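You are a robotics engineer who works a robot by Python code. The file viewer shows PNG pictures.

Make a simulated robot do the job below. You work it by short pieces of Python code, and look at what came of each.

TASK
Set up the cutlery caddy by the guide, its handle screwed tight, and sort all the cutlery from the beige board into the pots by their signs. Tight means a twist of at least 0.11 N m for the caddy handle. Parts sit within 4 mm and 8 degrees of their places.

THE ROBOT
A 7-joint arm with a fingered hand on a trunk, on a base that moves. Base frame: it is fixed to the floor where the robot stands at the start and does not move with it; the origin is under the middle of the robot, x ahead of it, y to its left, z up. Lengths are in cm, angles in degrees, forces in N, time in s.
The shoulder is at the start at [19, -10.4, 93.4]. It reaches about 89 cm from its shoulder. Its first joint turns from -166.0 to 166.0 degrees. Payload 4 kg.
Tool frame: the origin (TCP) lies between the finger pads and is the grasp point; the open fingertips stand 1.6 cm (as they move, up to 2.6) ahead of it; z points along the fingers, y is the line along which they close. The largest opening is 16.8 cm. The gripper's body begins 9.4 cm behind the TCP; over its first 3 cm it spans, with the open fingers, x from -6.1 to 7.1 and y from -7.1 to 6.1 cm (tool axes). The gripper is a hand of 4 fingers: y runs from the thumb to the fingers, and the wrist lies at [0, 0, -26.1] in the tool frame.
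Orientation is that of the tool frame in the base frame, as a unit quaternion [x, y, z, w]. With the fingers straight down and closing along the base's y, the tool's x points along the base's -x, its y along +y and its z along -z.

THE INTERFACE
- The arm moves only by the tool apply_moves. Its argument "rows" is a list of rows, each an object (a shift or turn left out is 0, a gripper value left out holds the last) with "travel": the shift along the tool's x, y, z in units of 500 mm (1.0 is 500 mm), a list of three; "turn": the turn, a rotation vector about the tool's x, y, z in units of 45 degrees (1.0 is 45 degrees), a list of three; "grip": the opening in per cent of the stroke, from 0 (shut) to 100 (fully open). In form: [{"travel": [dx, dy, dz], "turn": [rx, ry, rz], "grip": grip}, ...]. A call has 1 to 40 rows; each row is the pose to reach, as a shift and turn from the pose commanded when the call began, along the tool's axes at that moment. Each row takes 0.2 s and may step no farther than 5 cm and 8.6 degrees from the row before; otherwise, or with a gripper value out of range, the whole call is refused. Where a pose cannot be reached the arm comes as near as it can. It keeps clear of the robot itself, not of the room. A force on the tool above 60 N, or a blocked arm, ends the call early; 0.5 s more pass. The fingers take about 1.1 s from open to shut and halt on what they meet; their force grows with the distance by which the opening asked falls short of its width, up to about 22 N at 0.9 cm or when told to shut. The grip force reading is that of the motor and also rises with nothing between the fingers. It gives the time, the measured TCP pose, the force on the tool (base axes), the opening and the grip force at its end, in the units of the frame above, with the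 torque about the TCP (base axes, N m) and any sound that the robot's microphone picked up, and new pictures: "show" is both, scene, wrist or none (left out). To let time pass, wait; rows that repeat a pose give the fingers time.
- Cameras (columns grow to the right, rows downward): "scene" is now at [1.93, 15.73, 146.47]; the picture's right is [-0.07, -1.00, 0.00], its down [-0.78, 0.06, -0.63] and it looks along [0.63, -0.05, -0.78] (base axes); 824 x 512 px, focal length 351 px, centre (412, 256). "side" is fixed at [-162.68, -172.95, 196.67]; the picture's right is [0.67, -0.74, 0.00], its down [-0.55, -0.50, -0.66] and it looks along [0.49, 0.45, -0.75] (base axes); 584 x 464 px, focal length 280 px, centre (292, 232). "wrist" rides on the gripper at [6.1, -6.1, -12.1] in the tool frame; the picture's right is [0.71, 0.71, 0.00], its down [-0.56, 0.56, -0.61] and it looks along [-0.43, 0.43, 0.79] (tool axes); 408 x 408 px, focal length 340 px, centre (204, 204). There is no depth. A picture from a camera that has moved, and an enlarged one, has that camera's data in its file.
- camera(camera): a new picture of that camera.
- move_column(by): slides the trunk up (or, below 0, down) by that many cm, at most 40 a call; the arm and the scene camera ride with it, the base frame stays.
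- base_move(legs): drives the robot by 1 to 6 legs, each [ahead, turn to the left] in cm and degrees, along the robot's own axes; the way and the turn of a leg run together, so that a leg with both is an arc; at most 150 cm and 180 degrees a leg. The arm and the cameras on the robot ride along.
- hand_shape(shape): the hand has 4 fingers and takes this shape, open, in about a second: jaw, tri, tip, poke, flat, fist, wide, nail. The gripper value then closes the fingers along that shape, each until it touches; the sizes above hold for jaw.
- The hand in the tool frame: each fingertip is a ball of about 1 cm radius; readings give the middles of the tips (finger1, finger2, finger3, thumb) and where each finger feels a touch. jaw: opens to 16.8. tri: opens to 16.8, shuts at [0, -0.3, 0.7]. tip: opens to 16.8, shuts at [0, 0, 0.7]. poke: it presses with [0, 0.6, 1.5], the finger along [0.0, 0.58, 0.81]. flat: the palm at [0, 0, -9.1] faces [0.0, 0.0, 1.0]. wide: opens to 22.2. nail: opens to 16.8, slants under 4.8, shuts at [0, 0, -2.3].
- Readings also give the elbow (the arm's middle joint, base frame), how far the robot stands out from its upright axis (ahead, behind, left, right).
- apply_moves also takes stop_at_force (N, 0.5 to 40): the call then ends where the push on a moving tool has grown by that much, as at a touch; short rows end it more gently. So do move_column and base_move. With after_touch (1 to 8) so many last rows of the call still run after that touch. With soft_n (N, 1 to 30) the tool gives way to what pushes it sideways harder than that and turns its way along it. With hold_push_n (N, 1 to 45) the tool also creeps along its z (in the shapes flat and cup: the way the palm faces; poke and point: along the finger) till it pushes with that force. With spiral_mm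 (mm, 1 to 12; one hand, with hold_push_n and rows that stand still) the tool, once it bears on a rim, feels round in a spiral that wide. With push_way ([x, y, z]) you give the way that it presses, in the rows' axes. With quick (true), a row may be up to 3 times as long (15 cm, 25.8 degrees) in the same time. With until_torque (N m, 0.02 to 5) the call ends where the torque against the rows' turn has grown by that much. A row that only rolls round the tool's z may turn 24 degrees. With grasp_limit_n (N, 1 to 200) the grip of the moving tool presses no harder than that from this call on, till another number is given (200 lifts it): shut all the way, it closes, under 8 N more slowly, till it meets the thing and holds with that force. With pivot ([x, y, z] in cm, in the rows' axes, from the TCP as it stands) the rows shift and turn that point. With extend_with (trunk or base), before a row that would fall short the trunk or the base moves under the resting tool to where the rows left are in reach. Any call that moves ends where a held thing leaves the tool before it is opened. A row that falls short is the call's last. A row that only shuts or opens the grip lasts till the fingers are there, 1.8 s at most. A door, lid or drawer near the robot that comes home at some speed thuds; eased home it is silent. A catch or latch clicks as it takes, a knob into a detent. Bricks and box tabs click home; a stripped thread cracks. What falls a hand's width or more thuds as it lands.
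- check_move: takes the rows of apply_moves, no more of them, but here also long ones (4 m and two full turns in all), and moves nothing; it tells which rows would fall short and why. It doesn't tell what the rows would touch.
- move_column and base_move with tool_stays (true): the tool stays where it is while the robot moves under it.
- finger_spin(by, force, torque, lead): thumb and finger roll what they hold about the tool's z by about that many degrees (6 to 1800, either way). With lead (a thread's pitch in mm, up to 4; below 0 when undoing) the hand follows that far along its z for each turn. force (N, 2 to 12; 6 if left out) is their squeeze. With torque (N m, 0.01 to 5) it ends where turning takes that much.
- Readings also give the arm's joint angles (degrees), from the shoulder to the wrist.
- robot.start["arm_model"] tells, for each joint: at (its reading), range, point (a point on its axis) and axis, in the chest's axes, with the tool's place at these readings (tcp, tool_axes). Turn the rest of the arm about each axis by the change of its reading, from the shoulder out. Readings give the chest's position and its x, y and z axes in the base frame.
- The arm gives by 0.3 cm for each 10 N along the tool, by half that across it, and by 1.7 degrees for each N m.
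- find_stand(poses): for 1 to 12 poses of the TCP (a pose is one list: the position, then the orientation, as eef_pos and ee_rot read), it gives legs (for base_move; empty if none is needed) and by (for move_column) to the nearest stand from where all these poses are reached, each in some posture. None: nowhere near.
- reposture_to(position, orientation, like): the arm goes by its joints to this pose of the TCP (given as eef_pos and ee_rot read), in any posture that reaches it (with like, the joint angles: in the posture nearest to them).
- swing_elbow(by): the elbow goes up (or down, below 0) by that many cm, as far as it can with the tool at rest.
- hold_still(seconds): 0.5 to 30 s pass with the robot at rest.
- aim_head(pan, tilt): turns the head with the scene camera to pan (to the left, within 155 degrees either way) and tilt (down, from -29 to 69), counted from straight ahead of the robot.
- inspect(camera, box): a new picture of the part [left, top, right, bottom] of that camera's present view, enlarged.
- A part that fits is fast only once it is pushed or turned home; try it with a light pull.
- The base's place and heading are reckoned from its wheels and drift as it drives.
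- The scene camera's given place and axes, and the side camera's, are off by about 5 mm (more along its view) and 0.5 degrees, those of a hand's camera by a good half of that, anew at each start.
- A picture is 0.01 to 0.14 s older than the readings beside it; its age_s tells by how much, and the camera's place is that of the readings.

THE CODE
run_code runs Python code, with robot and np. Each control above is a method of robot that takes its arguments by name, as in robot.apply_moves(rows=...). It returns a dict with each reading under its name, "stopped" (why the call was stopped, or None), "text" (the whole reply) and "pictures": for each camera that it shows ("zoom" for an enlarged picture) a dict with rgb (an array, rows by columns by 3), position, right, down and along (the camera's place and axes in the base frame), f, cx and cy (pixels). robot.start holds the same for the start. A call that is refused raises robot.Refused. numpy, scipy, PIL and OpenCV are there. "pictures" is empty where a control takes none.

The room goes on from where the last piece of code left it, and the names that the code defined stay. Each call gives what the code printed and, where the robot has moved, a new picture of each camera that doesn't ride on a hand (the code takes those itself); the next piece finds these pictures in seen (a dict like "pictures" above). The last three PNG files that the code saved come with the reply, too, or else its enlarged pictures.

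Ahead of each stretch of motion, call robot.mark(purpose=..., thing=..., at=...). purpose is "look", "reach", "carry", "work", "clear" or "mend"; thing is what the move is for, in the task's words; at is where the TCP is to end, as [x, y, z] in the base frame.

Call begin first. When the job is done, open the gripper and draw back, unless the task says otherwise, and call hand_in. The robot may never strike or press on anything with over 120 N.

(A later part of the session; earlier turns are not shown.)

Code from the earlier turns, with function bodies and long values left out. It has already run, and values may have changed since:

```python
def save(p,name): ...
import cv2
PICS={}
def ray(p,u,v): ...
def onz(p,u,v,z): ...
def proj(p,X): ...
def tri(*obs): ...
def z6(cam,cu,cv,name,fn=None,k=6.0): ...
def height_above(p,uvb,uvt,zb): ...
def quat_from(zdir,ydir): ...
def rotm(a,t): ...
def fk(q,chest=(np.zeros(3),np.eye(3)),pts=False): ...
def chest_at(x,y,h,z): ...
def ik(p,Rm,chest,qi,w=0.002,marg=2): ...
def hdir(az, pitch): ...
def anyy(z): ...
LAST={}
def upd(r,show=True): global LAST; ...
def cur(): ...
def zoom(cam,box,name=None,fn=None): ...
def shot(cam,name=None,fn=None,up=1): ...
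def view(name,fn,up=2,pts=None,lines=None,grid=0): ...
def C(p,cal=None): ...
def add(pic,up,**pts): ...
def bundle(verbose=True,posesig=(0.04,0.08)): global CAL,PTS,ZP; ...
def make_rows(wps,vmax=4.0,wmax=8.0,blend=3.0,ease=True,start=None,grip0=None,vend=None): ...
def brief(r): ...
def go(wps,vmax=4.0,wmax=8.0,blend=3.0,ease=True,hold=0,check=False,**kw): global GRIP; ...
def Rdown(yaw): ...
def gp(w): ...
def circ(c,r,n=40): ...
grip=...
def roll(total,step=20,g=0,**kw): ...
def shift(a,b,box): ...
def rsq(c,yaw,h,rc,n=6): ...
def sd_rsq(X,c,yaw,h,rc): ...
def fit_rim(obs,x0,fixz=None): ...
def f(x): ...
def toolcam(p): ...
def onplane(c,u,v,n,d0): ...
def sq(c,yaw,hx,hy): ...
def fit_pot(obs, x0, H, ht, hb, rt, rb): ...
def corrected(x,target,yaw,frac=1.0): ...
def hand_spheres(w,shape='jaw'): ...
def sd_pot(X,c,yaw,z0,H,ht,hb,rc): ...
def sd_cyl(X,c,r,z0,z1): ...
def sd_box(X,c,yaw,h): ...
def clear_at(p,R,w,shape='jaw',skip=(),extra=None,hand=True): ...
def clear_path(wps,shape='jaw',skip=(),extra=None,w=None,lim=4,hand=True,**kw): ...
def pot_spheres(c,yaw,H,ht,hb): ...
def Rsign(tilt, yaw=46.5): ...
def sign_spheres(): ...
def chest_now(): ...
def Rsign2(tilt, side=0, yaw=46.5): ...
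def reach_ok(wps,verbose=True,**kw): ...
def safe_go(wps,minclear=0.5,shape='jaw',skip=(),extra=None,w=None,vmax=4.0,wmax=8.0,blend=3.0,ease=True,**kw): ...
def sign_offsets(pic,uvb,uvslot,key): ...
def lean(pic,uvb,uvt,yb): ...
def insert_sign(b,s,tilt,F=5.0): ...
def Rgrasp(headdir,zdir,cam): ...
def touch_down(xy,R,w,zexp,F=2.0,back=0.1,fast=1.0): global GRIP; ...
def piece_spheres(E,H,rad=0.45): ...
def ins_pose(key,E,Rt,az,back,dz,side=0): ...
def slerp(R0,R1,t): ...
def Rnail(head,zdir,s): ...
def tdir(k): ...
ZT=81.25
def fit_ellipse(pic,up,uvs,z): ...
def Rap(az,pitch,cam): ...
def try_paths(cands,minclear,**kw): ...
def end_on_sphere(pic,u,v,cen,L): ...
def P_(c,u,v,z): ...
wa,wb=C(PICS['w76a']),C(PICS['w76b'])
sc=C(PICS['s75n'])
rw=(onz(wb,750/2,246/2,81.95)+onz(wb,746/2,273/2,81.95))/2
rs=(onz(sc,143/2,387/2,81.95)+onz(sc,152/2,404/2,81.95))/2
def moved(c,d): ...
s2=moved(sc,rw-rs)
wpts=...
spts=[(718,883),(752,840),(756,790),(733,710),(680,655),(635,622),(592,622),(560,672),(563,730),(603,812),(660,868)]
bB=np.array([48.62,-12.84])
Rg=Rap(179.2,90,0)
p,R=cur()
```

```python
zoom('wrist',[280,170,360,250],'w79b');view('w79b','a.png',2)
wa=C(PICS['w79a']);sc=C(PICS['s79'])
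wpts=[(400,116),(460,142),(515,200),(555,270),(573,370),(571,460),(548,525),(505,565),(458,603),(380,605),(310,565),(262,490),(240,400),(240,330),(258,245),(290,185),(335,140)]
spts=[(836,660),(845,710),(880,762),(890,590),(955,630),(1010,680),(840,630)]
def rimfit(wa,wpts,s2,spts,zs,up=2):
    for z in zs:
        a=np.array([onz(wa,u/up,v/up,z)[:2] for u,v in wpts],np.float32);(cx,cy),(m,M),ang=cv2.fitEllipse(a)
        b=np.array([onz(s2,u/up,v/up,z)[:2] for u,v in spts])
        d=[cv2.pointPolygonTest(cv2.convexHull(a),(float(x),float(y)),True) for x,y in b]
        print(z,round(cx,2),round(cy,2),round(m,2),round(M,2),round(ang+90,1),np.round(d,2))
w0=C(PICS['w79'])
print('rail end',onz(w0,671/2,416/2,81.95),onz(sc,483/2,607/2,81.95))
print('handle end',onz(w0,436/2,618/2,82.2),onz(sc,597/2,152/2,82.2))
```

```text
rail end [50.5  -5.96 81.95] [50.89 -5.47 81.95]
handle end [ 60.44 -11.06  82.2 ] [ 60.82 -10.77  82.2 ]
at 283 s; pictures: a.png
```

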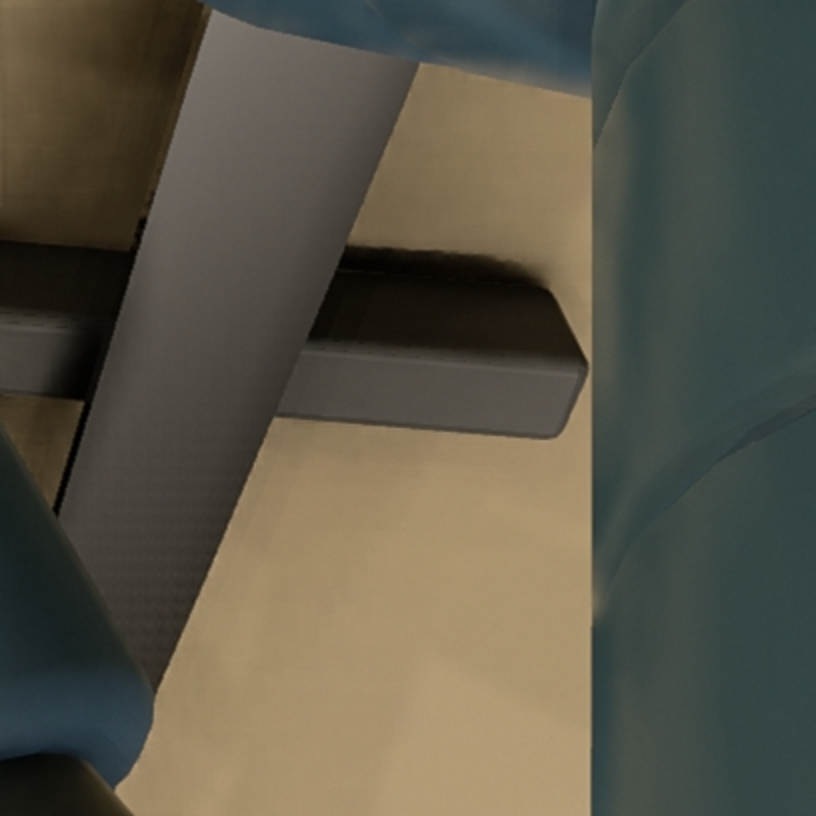

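```python
wb=C(PICS['w79b'])
rw=(onz(wb,588/2,366/2,81.95)+onz(wb,556/2,438/2,81.95))/2;rs=onz(sc,486/2,606/2,81.95);print(rw,rs,rw-rs)
print('rail w',onz(wb,588/2,366/2,81.95),onz(wb,556/2,438/2,81.95),'foot',onz(wb,547/2,289/2,ZT))
s2=moved(sc,rw-rs)
rimfit(wa,wpts,s2,spts,(81.9,82.1,82.3,82.5))
print(tri((w0,436/2,618/2),(s2,597/2,152/2)))
print('neck',onz(wa,420/2,622/2,82.2),'width',np.linalg.norm(onz(wa,388/2,680/2,82.2)-onz(wa,454/2,680/2,82.2)))
print('rail',onz(wa,100/2,560/2,81.95),onz(wa,100/2,600/2,81.95),onz(wa,600/2,596/2,81.95))
```

```text
[50.6  -5.89 81.95] [50.91 -5.53 81.95] [-0.31 -0.36  0.  ]
rail w [50.34 -5.9  81.95] [50.85 -5.88 81.95] foot [50.33 -5.91 81.25]
81.9 48.24 -13.48 3.34 5.5 192.0 [ 0.38  0.15  0.12 -0.   -0.   -0.2   0.38]
82.1 48.12 -13.5 3.3 5.43 192.0 [ 0.22 -0.01 -0.02  0.02  0.08 -0.09  0.23]
82.3 48.01 -13.52 3.25 5.36 192.0 [ 0.06 -0.16 -0.16  0.04  0.17  0.02  0.07]
82.5 47.89 -13.54 3.21 5.28 192.0 [-0.11 -0.31 -0.31 -0.02  0.25  0.13 -0.08]
(array([ 60.46, -11.08,  82.23]), [0.04, 0.04])
neck [ 50.84 -12.96  82.2 ] width 0.7281658075675309
rail [ 50.67 -16.42  81.95] [ 51.2  -16.4   81.95] [ 50.41 -11.05  81.95]
at 283 s; pictures: none, as the robot has not moved
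```

```python
def gof(wps,k=0.4,**kw):
    """go, then smooth the height reading with the commanded height"""
    r=go(wps,**kw)
    if r['stopped'] is None and 'a touch' not in r['text']:
        z=float(wps[-1][0][2]);e=list(LAST['eef_pos']);e[2]=z+k*(e[2]-z);LAST['eef_pos']=e
    return r
e=list(LAST['eef_pos']);e[2]=85.10;LAST['eef_pos']=e
bB=np.array([47.97,-13.52]);Rg=Rap(190,90,0)
robot.mark(purpose='mend',thing='spoon',at=[*bB,83.5])
r=gof([([*bB,84.1],Rg,gp(3.9),0.5),([*bB,83.9],Rg,gp(3.4),0.2),([*bB,83.5],Rg,gp(3.2),0.2)],blend=0,ease=False,stop_at_force=2)
zoom('wrist',[110,70,310,270],'w80');view('w80','a.png',2)
```

```text
t 284.6 pos [ 47.82 -13.53  83.52] z [-0.01 -0.   -1.  ] y [ 0.57  0.82 -0.01] | F [-0.1, -0.1, 1.7] T [0.01, 0.02, -0.03] w 2.9 gf 10.3 | q [85.2, -57.9, 17.5, 132.1, 0.3, 30.6, -79.9] | stop: stopped in row 6: the force on the tool changed by as much as was asked; the commanded pose now lies on the row's line, as far along as the tool got
    touch: [-, [-0.36, 1.44, 1.34], [-1.7, 0.21, 1.2], -]
    joints allow a turn about the tool's z of: [280.0, -90.0]
    stopped in row 6: the force on the tool changed by as much as was asked; the commanded pose now lies on the row's line, as far along as the tool got
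at 285 s; pictures: scene, side, a.png
```

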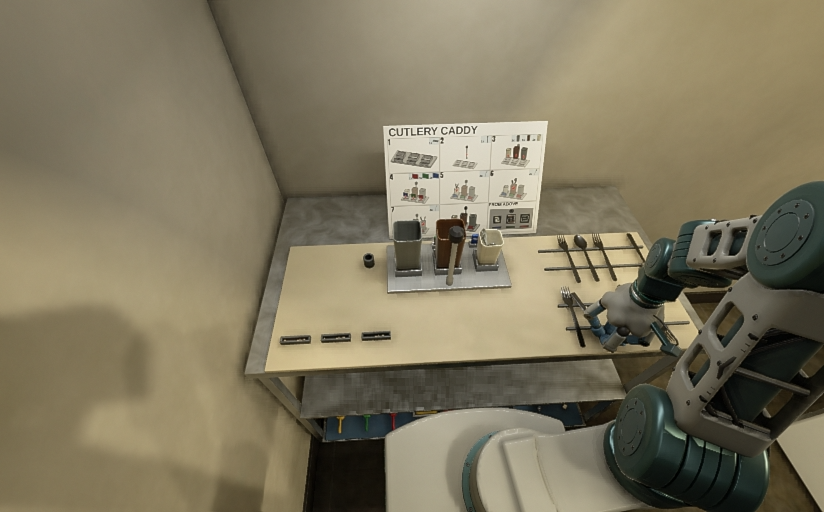

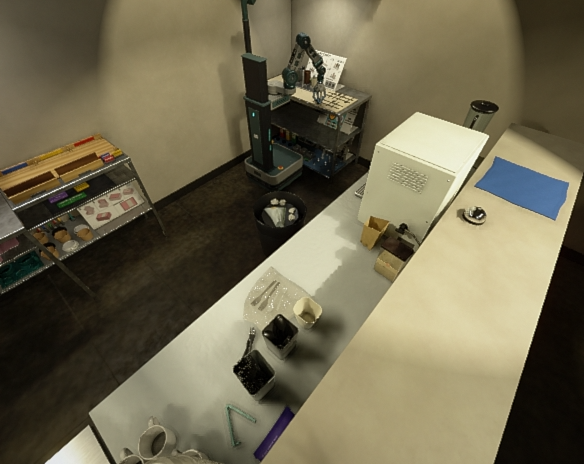

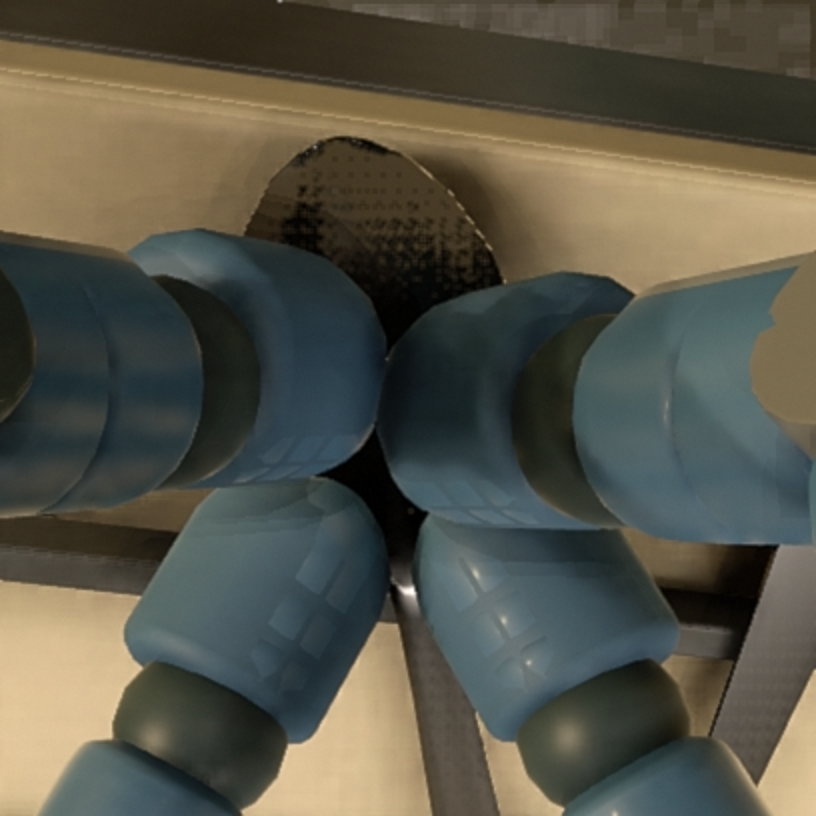

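```python
print(LAST['text'])
p,R=cur()
for t in LAST['fingertips']: print((p+R.apply(t)).round(2))
z6('scene',600,325,'s80',k=6);view('s80','b.png',2)
zoom('scene',[585,318,635,352],'s80z');view('s80z','c.png',1.5)
shot('wrist','w80f','a.png',2)
```

```text
time_s: 284.6
eef_pos: [47.82, -13.53, 83.52]
ee_rot: [0.301, 0.954, -0.003, -0.002]
force: [-0.1, -0.1, 1.7]
ft_torque: [0.01, 0.02, -0.03]
width: 2.9
grip_force: 10.3
shape: jaw
fingertips: [[1.03, -0.02, -0.05], [0.0, 1.67, 0.33], [-1.55, -0.06, 0.24], [-0.02, -1.65, 0.35]]
touch: [-, [-0.36, 1.44, 1.34], [-1.7, 0.21, 1.2], -]
joint angles: [85.2, -57.9, 17.5, 132.1, 0.3, 30.6, -79.9]
elbow: [32.0, -6.16, 132.61]
joints allow a turn about the tool's z of: [280.0, -90.0]
trunk travel left (down, up): [-56.9, 2.1]
robot x, y, heading: [13.27, 15.14, 2.5]
stands out: [39.2, 26.1, 26.7, 36.2]
chest position: [13.64, 14.96, 108.55]
chest axes: [[0.9991, 0.0434, 0.0], [-0.0434, 0.9991, 0.0], [0.0, 0.0, 1.0]]
head pan, tilt: [-4.2, 51.0]
stopped in row 6: the force on the tool changed by as much as was asked; the commanded pose now lies on the row's line, as far along as the tool got
[ 46.97 -12.96  83.57]
[ 48.78 -12.16  83.18]
[ 49.05 -14.47  83.28]
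[ 46.89 -14.89  83.18]
at 285 s; pictures: b.png, c.png, a.png
```

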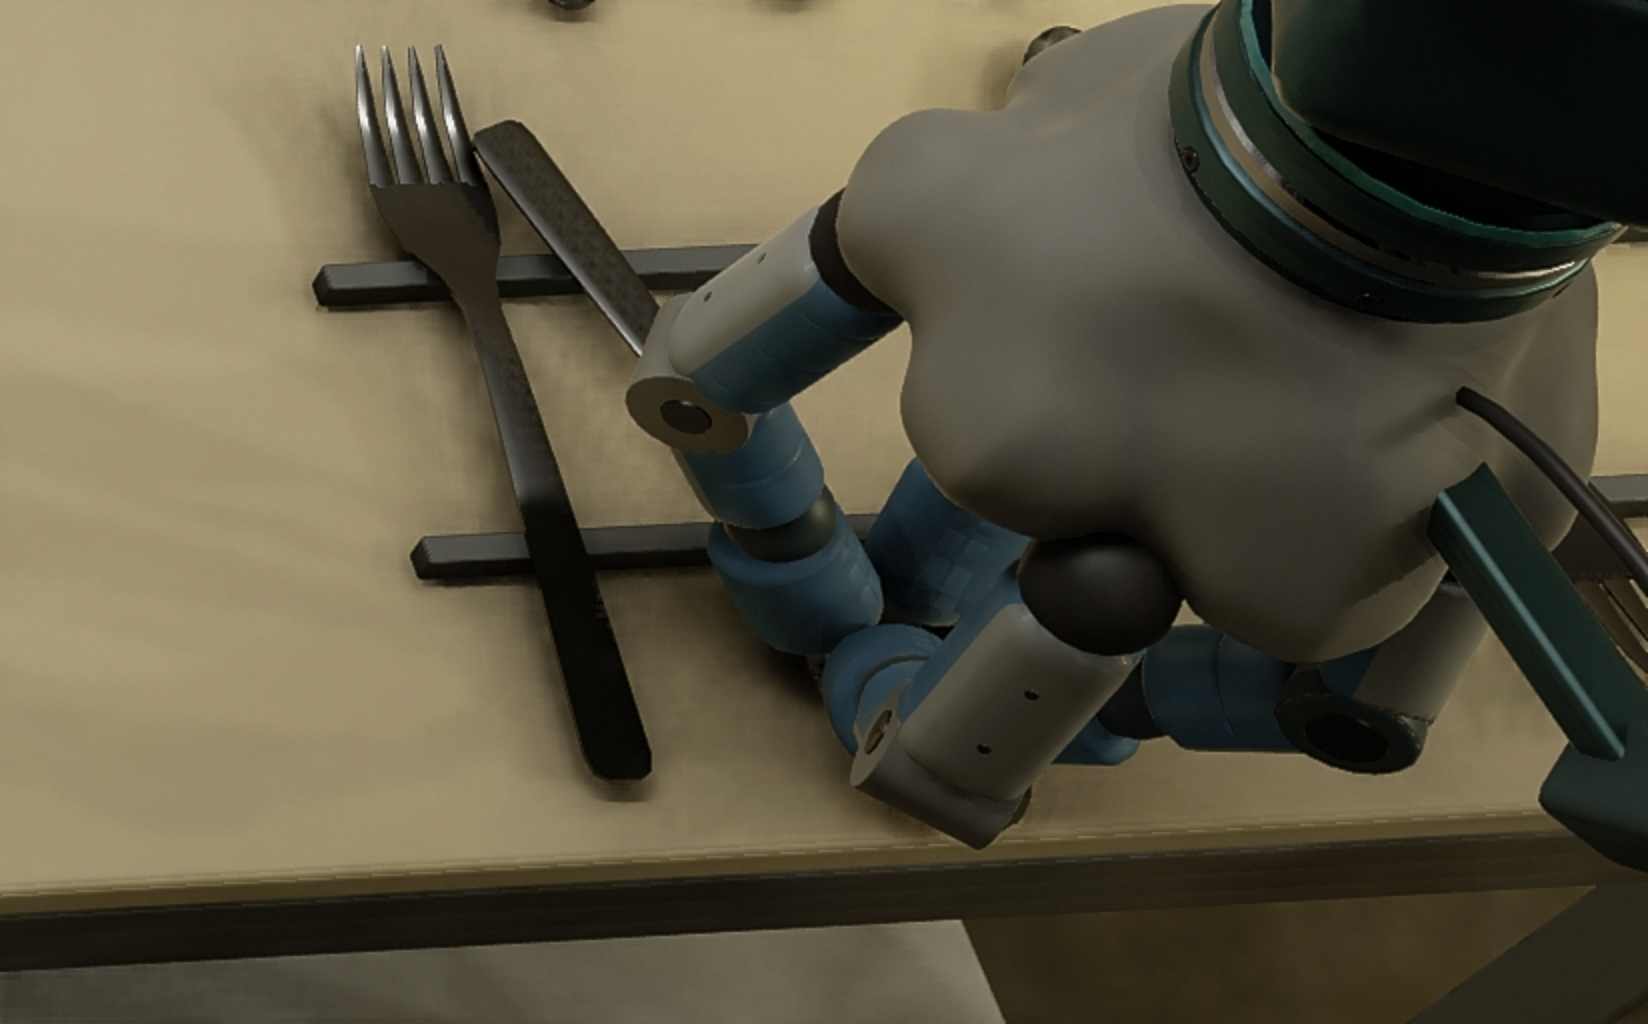

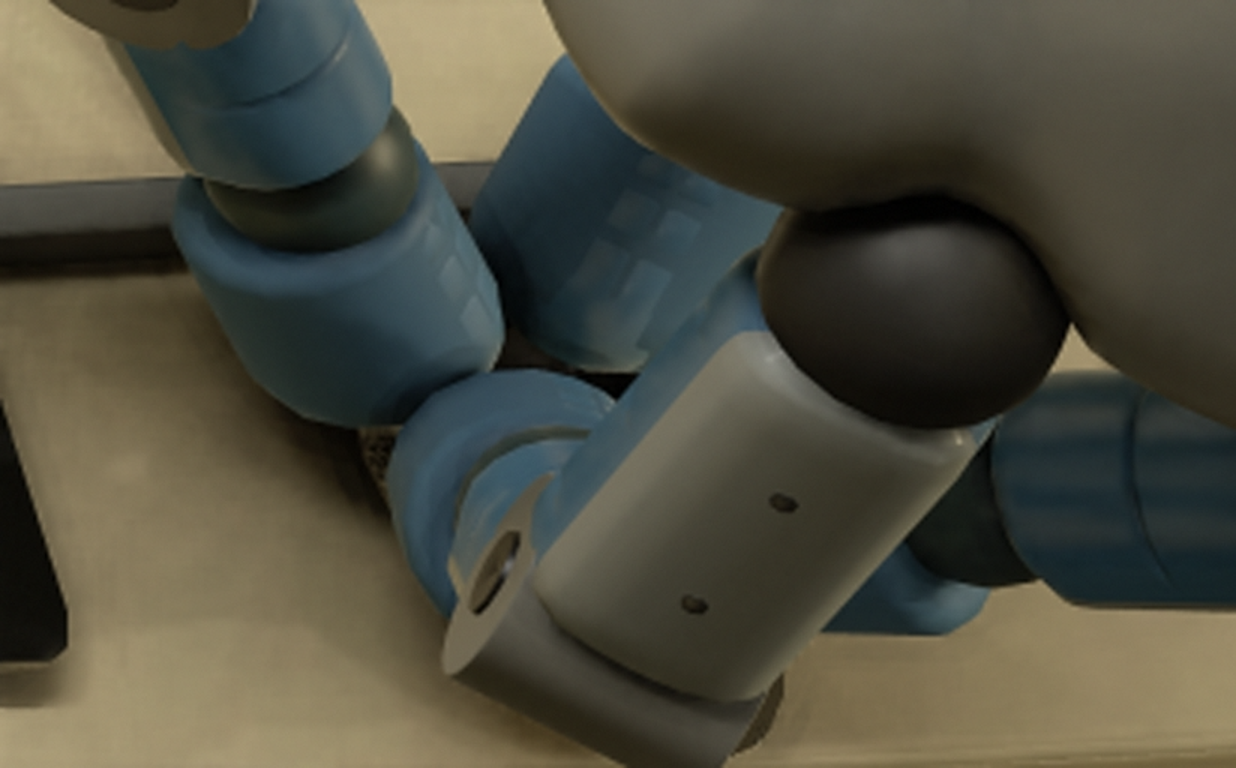

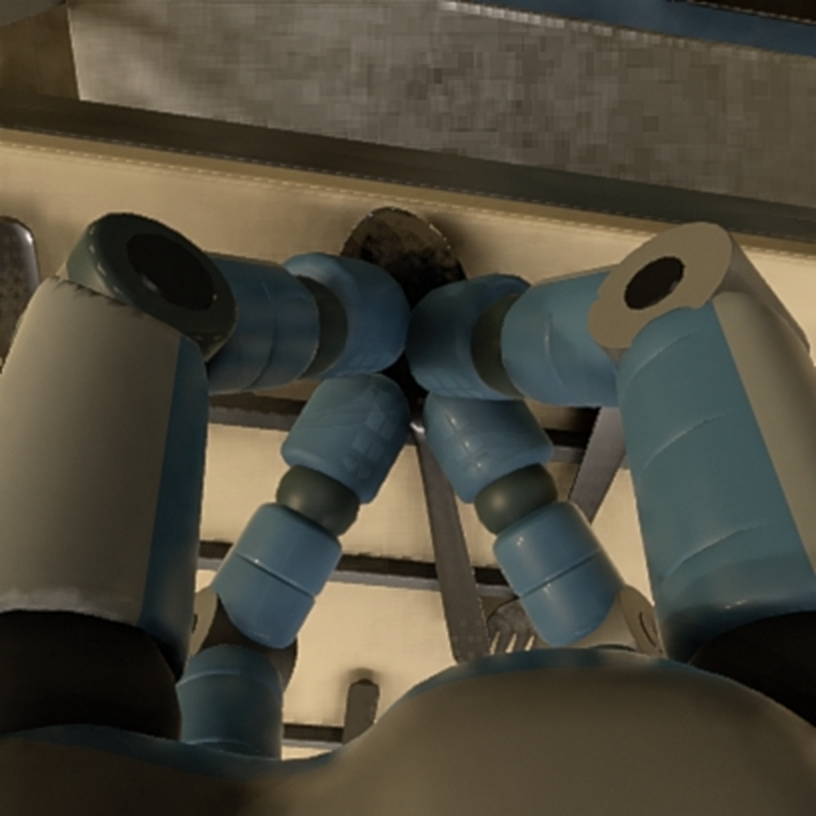

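```python
p,R=cur()
robot.mark(purpose='mend',thing='spoon',at=[47.4,-13.8,84.6])
r=gof([(p+[0,0,0.7],Rg,gp(3.8),0.5),([47.4,-13.8,84.6],Rap(195,90,0),gp(4.6),0.3)],blend=0,ease=False,grasp_limit_n=2.5)
print(r['fingertips'])
shot('wrist','w81','a.png',2)
zoom('wrist',[130,80,290,240],'w81a');view('w81a','b.png',2)
z6('scene',595,320,'s81');view('s81','c.png',2)
```

```text
t 285.7 pos [ 47.34 -13.74  84.58] z [ 0.    0.01 -1.  ] y [0.5  0.86 0.01] | F [0.6, -0.6, 0.1] T [-0.03, 0.0, -0.03] w 4.51 gf 0.0 | q [86.5, -58.1, 15.2, 132.2, -0.4, 32.6, -85.6] | stop: None
    joints allow a turn about the tool's z of: [280.0, -90.0]
[[3.19, 0.02, 0.79], [-0.01, 3.17, 0.69], [-3.31, 0.03, 0.79], [0.03, -3.16, 0.72]]
at 286 s; pictures: scene, side, a.png, b.png, c.png
```

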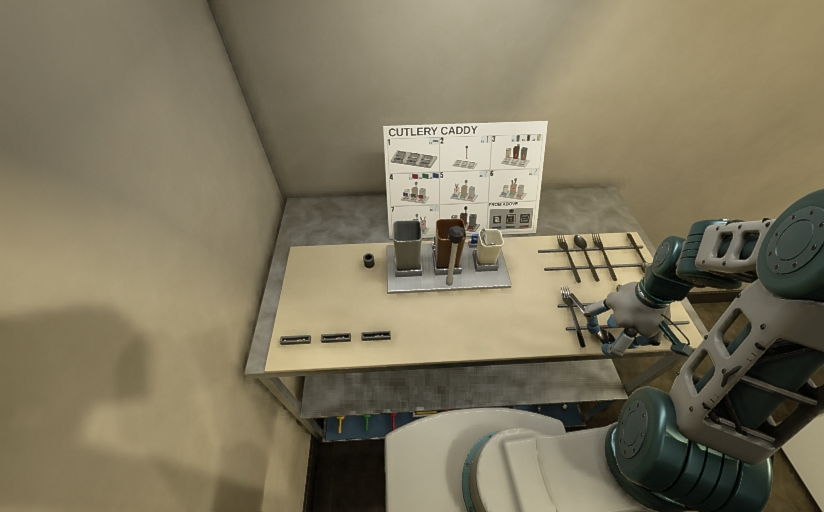

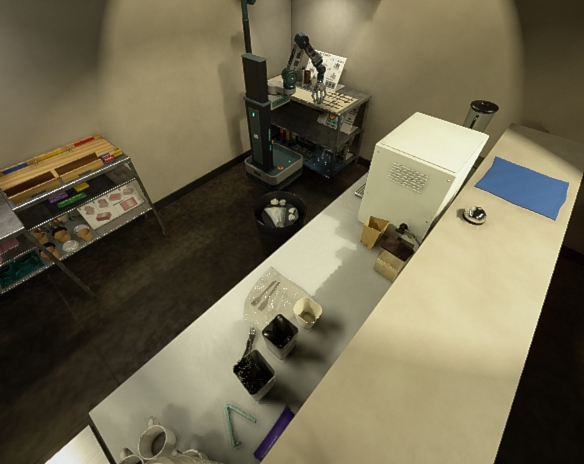

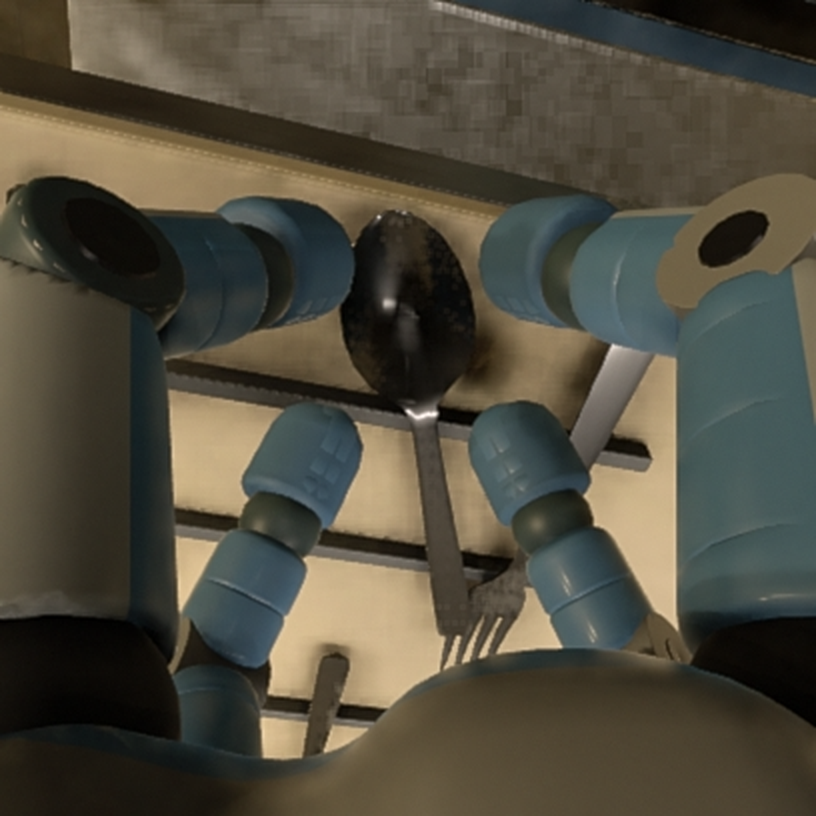

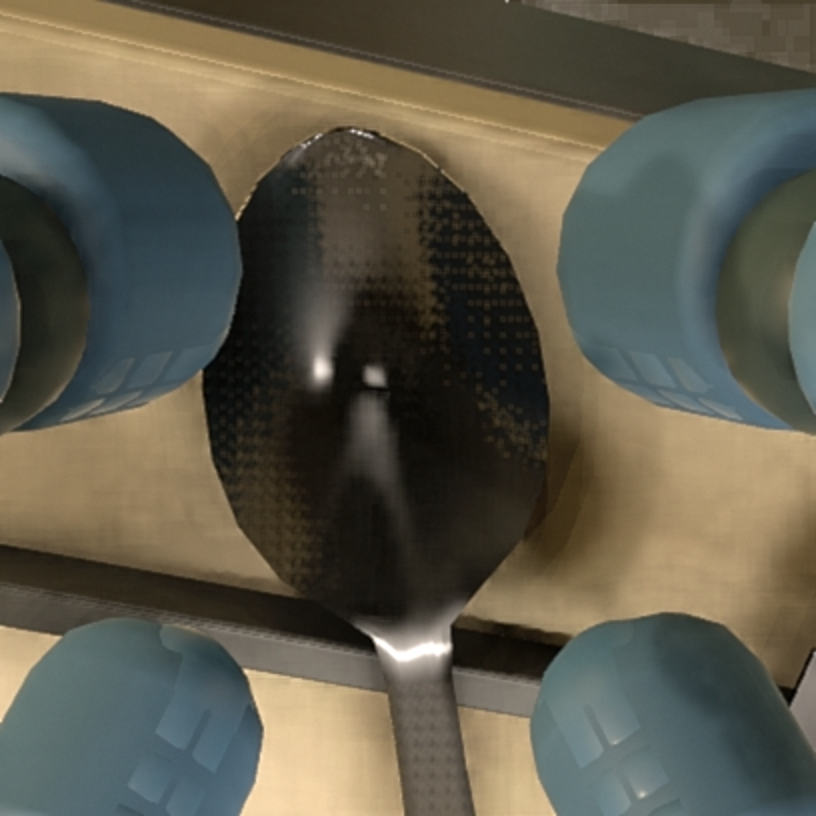

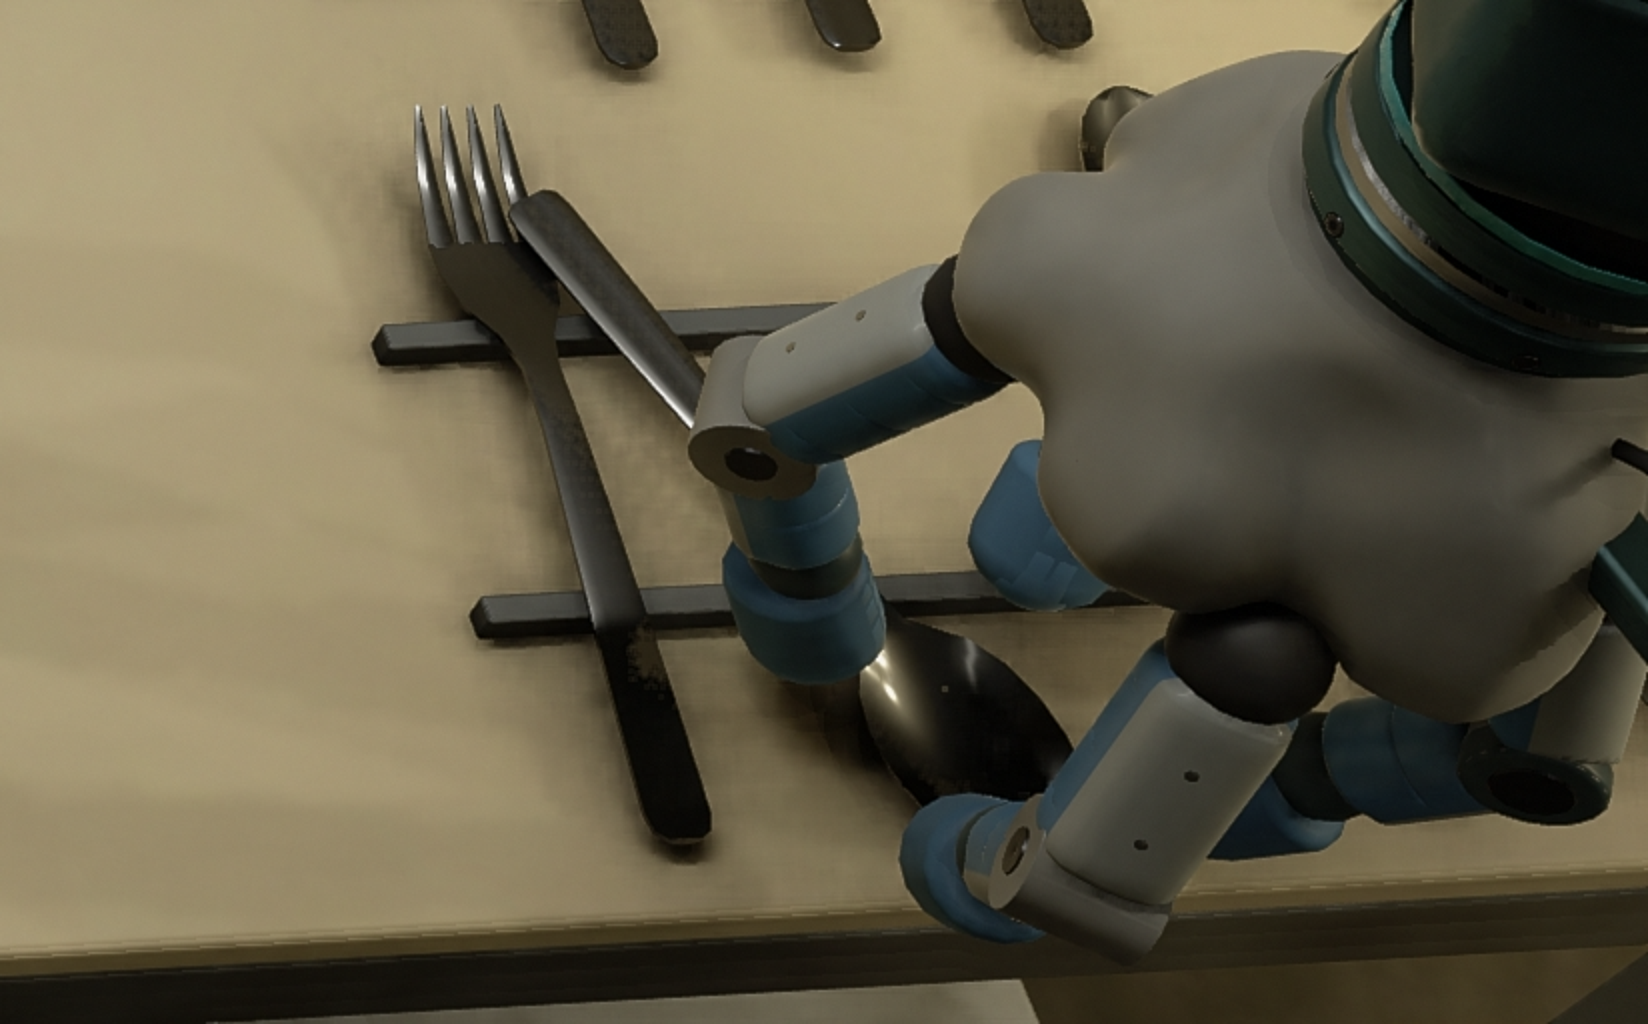

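```python
wa=C(PICS['w81a']);sc=C(PICS['s81']);w0=C(PICS['w81'])
rw=onz(w0,649/2,464/2,81.95);rs=onz(sc,486/2,606/2,81.95);print(rw,rs,rw-rs)
s2=moved(sc,rw-rs)
wpts=[(350,127),(410,148),(466,192),(510,255),(540,340),(550,420),(546,490),(530,538),(460,613),(375,635),(300,595),(240,528),(210,440),(203,375),(238,215),(258,183),(295,147)]
spts=[(860,690),(870,745),(915,802),(895,616),(965,637),(1030,690),(1070,745)]
rimfit(wa,wpts,s2,spts,(81.8,82.0,82.2,82.4))
print(tri((w0,456/2,636/2),(s2,531/2,197/2)))
print('rail',onz(wa,100/2,602/2,81.95),onz(wa,500/2,676/2,81.95))
print('edge',onz(wa,300/2,82/2,ZT),onz(wa,560/2,152/2,ZT))
print('neck',onz(wa,415/2,655/2,82.2))
```

```text
[50.52 -5.95 81.95] [50.89 -5.55 81.95] [-0.37 -0.41  0.  ]
81.8 47.75 -13.96 3.39 5.67 201.5 [ 0.44  0.03 -0.06  0.13 -0.11 -0.21 -0.28]
82.0 47.63 -13.99 3.34 5.59 201.5 [ 0.27 -0.13 -0.19  0.14 -0.05 -0.1  -0.15]
82.2 47.52 -14.02 3.29 5.52 201.5 [ 0.09 -0.29 -0.33  0.14  0.01  0.01 -0.01]
82.4 47.4 -14.05 3.25 5.44 201.5 [-0.08 -0.45 -0.47  0.08  0.07  0.11  0.12]
(array([59.07, -9.22, 82.75]), [0.02, 0.02])
rail [ 50.66 -16.22  81.95] [ 50.55 -11.84  81.95]
edge [ 44.94 -15.43  81.25] [ 44.97 -12.96  81.25]
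neck [ 50.31 -12.87  82.2 ]
at 286 s; pictures: none, as the robot has not moved
```

```python
bB=np.array([47.42,-14.05]);Rg=Rap(195,90,0)
robot.mark(purpose='mend',thing='spoon',at=[*bB,83.25])
r=gof([([*bB,83.55],Rg,gp(4.3),0.4),([*bB,83.25],Rg,gp(3.9),0.15)],blend=0,ease=False,stop_at_force=4,grasp_limit_n=2.5)
print(r['fingertips'])
zoom('wrist',[110,70,310,270],'w82');view('w82','a.png',2)
if r['stopped'] is None:
    r=grip(0,n=3,grasp_limit_n=2.5)
    zoom('wrist',[110,70,310,270],'w83');view('w83','b.png',2)
```

```text
t 287.3 pos [ 47.48 -14.16  83.34] z [ 0. -0. -1.] y [ 0.5   0.86 -0.  ] | F [-0.4, -1.3, 0.0] T [-0.04, -0.03, 0.03] w 4.2 gf 2.1 | q [86.3, -57.8, 17.8, 132.2, 0.1, 29.7, -85.9] | stop: None
    joints allow a turn about the tool's z of: [280.0, -90.0]
[[2.64, -0.05, 0.62], [0.11, 2.84, 0.52], [-2.68, -0.02, 0.52], [-0.05, -2.91, 0.55]]
t 288.7 pos [ 47.48 -14.17  83.29] z [ 0. -0. -1.] y [ 0.5   0.86 -0.  ] | F [0.2, 0.2, 0.0] T [0.01, 0.0, 0.03] w 3.5 gf 0.0 | q [86.3, -57.7, 17.9, 132.1, 0.1, 29.7, -85.9] | stop: None
    mean force: [0.14, 0.18, 0.33]
    joints allow a turn about the tool's z of: [280.0, -90.0]
[[2.05, 0.04, 0.73], [-0.03, 2.8, 0.65], [-2.56, -0.03, 0.7], [-0.04, -2.97, 0.59]]
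at 289 s; pictures: scene, side, a.png, b.png
```

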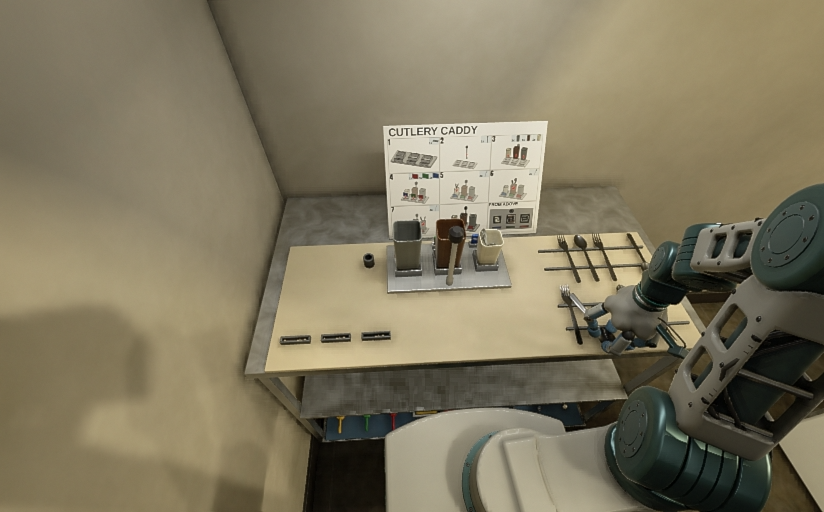

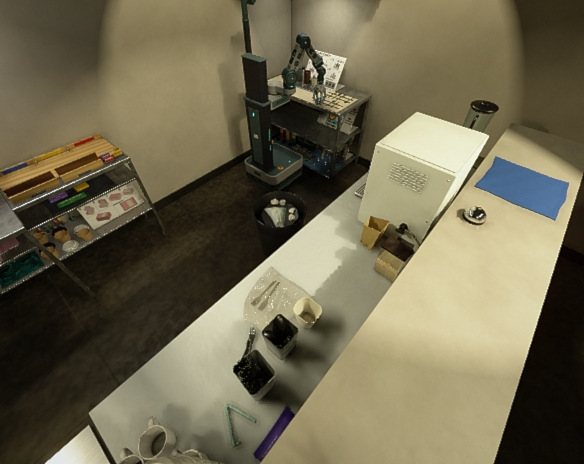

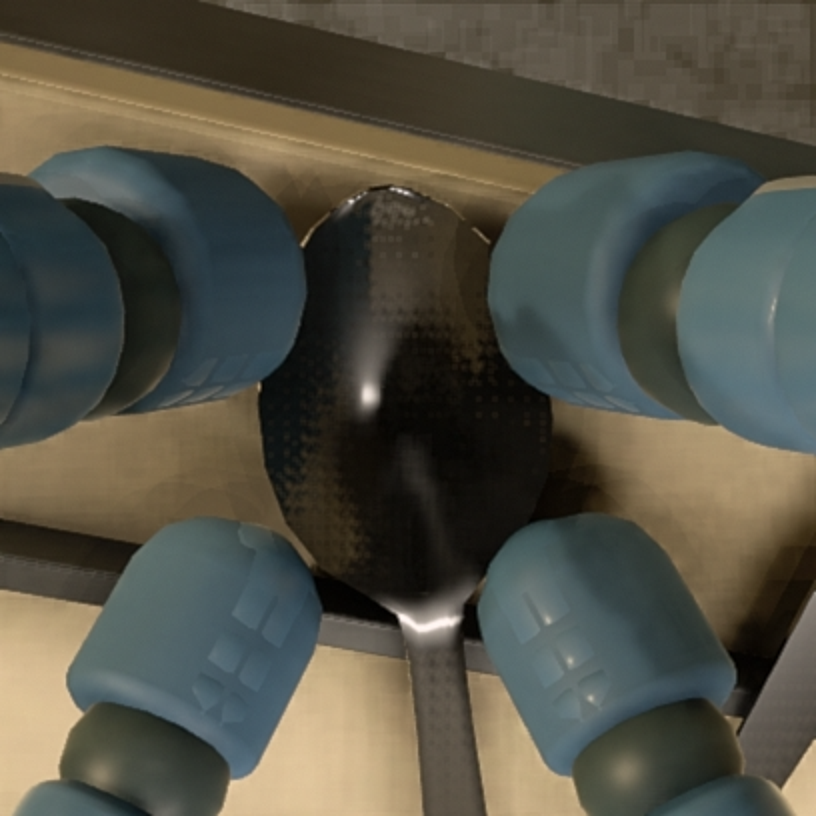

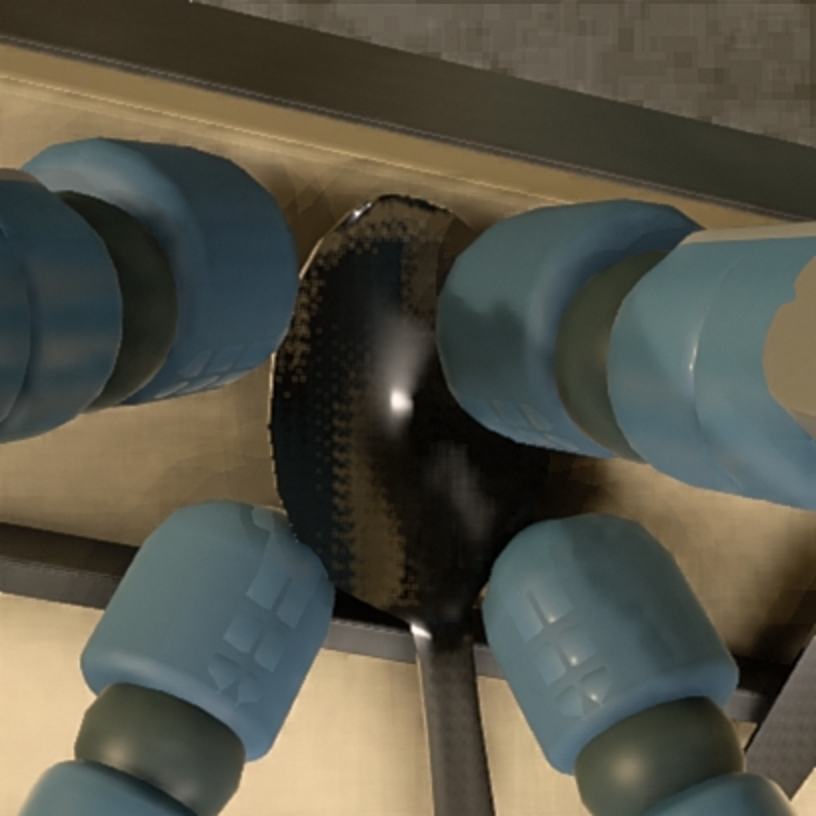

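```python
print(LAST['text'])
z6('scene',595,320,'s83');view('s83','c.png',2)
shot('wrist','w83f','a.png',2)
```

```text
time_s: 288.7
eef_pos: [47.48, -14.17, 83.29]
ee_rot: [0.261, 0.965, -0.001, 0.002]
force: [0.2, 0.2, 0.0]
mean force: [0.14, 0.18, 0.33]
ft_torque: [0.01, 0.0, 0.03]
width: 3.5
grip_force: 0.0
shape: jaw
fingertips: [[2.05, 0.04, 0.73], [-0.03, 2.8, 0.65], [-2.56, -0.03, 0.7], [-0.04, -2.97, 0.59]]
joint angles: [86.3, -57.7, 17.9, 132.1, 0.1, 29.7, -85.9]
elbow: [31.7, -6.29, 132.4]
joints allow a turn about the tool's z of: [280.0, -90.0]
trunk travel left (down, up): [-56.9, 2.1]
robot x, y, heading: [13.27, 15.14, 2.5]
stands out: [39.3, 26.1, 26.7, 37.5]
chest position: [13.64, 14.95, 108.55]
chest axes: [[0.9991, 0.0434, 0.0], [-0.0434, 0.9991, 0.0001], [0.0, -0.0001, 1.0]]
head pan, tilt: [-4.2, 51.0]
at 289 s; pictures: c.png, a.png
```

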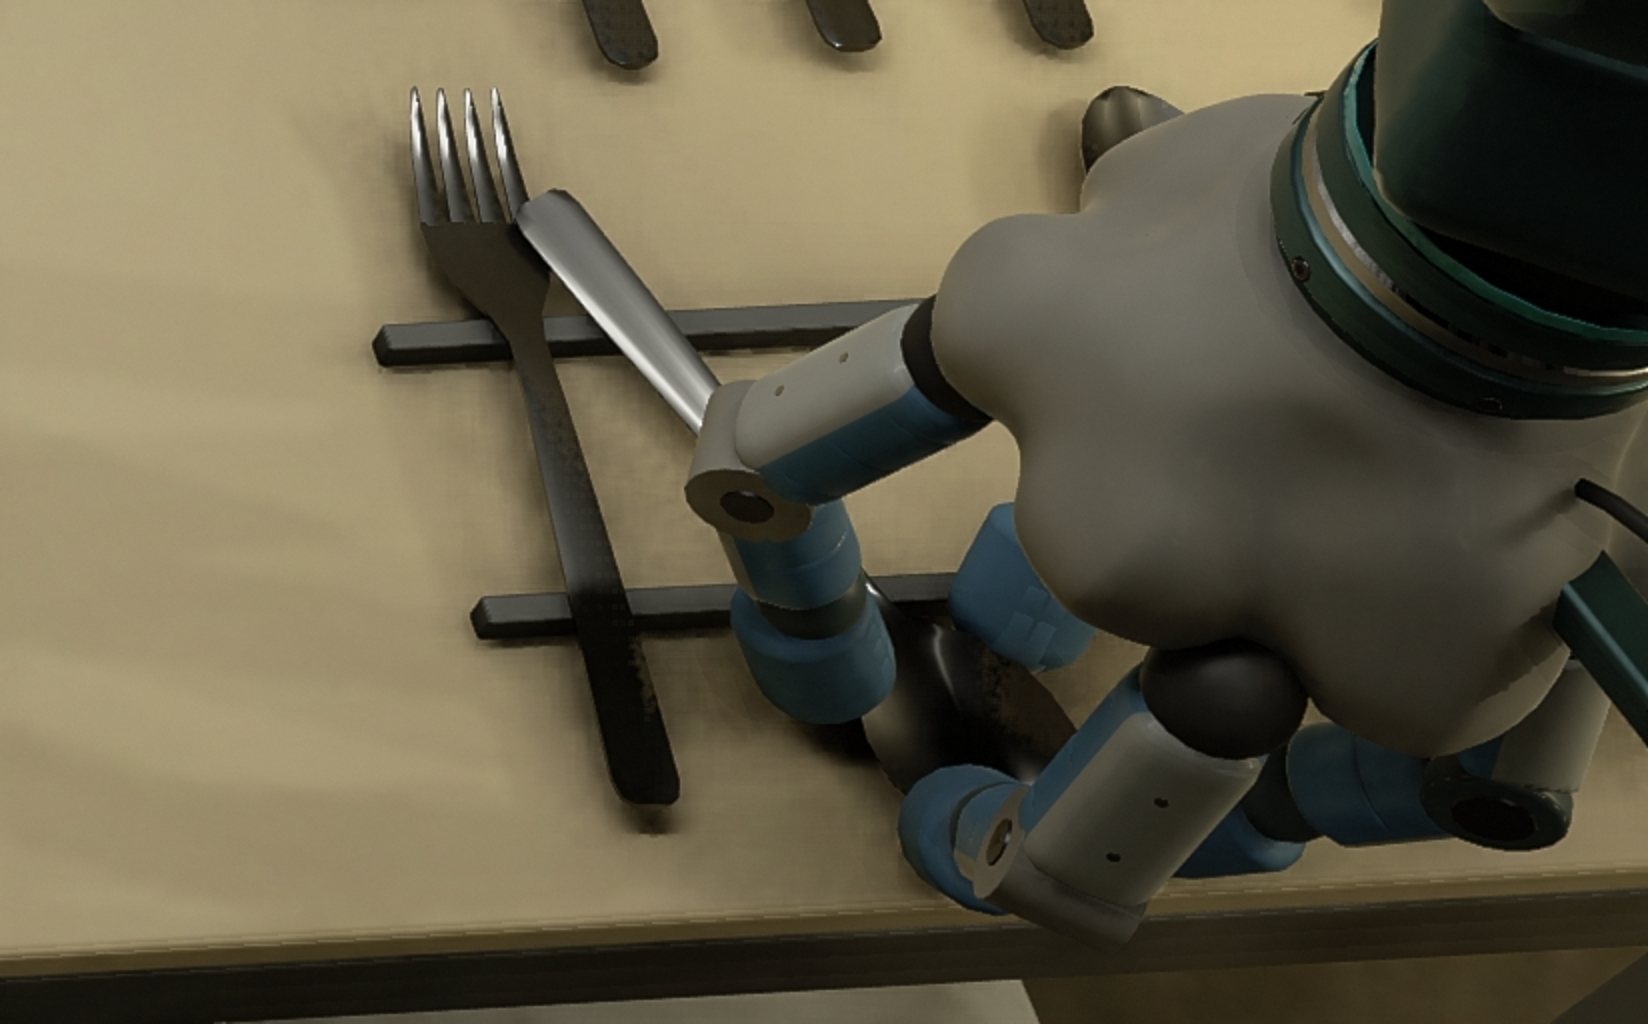

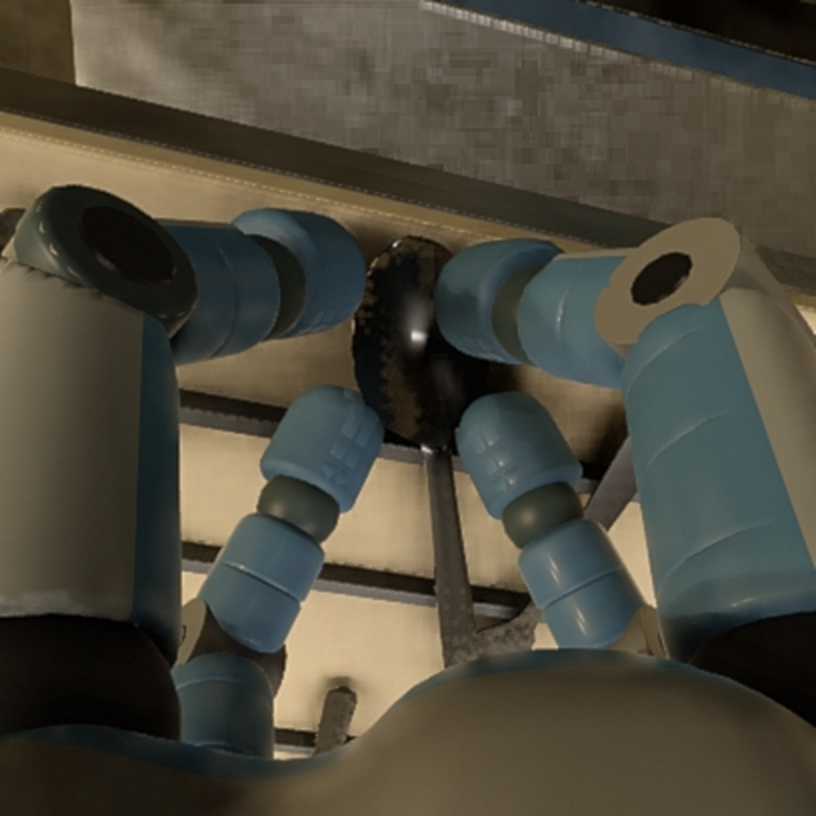

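```python
p,R=cur()
rows=[dict(travel=[0,0,-0.12/50],grip=0),dict(travel=[0,0,-0.24/50],grip=0)]+[dict(travel=[0,0,-0.24/50],grip=0)]*4
r=robot.apply_moves(rows=rows,grasp_limit_n=3);upd(r,False);brief(r);print(r['fingertips'])
zoom('wrist',[110,70,310,270],'w84');view('w84','b.png',2)
z6('scene',595,320,'s84');view('s84','c.png',2)
```

```text
t 289.9 pos [ 47.59 -14.08  83.45] z [ 0.01 -0.   -1.  ] y [0.5  0.86 0.  ] | F [0.2, 1.0, 1.3] T [-0.03, 0.0, 0.02] w 1.98 gf 0.1 | q [86.3, -57.7, 17.5, 132.1, 0.1, 30.1, -86.0] | stop: stopped in row 4: the held thing left the tool; the commanded pose is now the measured one
    mean force: [-0.27, 1.16, 0.39]
    touch: [[1.1, -0.64, 1.77], [-0.58, 2.33, 1.79], [-1.13, 0.46, 0.52], [0.5, -1.56, 0.51]]
    joints allow a turn about the tool's z of: [280.0, -90.0]
    stopped in row 4: the held thing left the tool; the commanded pose is now the measured one
[[1.09, 0.01, 0.59], [-0.01, 2.19, 0.72], [-2.06, 0.01, 0.66], [0.06, -2.23, 0.67]]
at 290 s; pictures: scene, side, b.png, c.png
```

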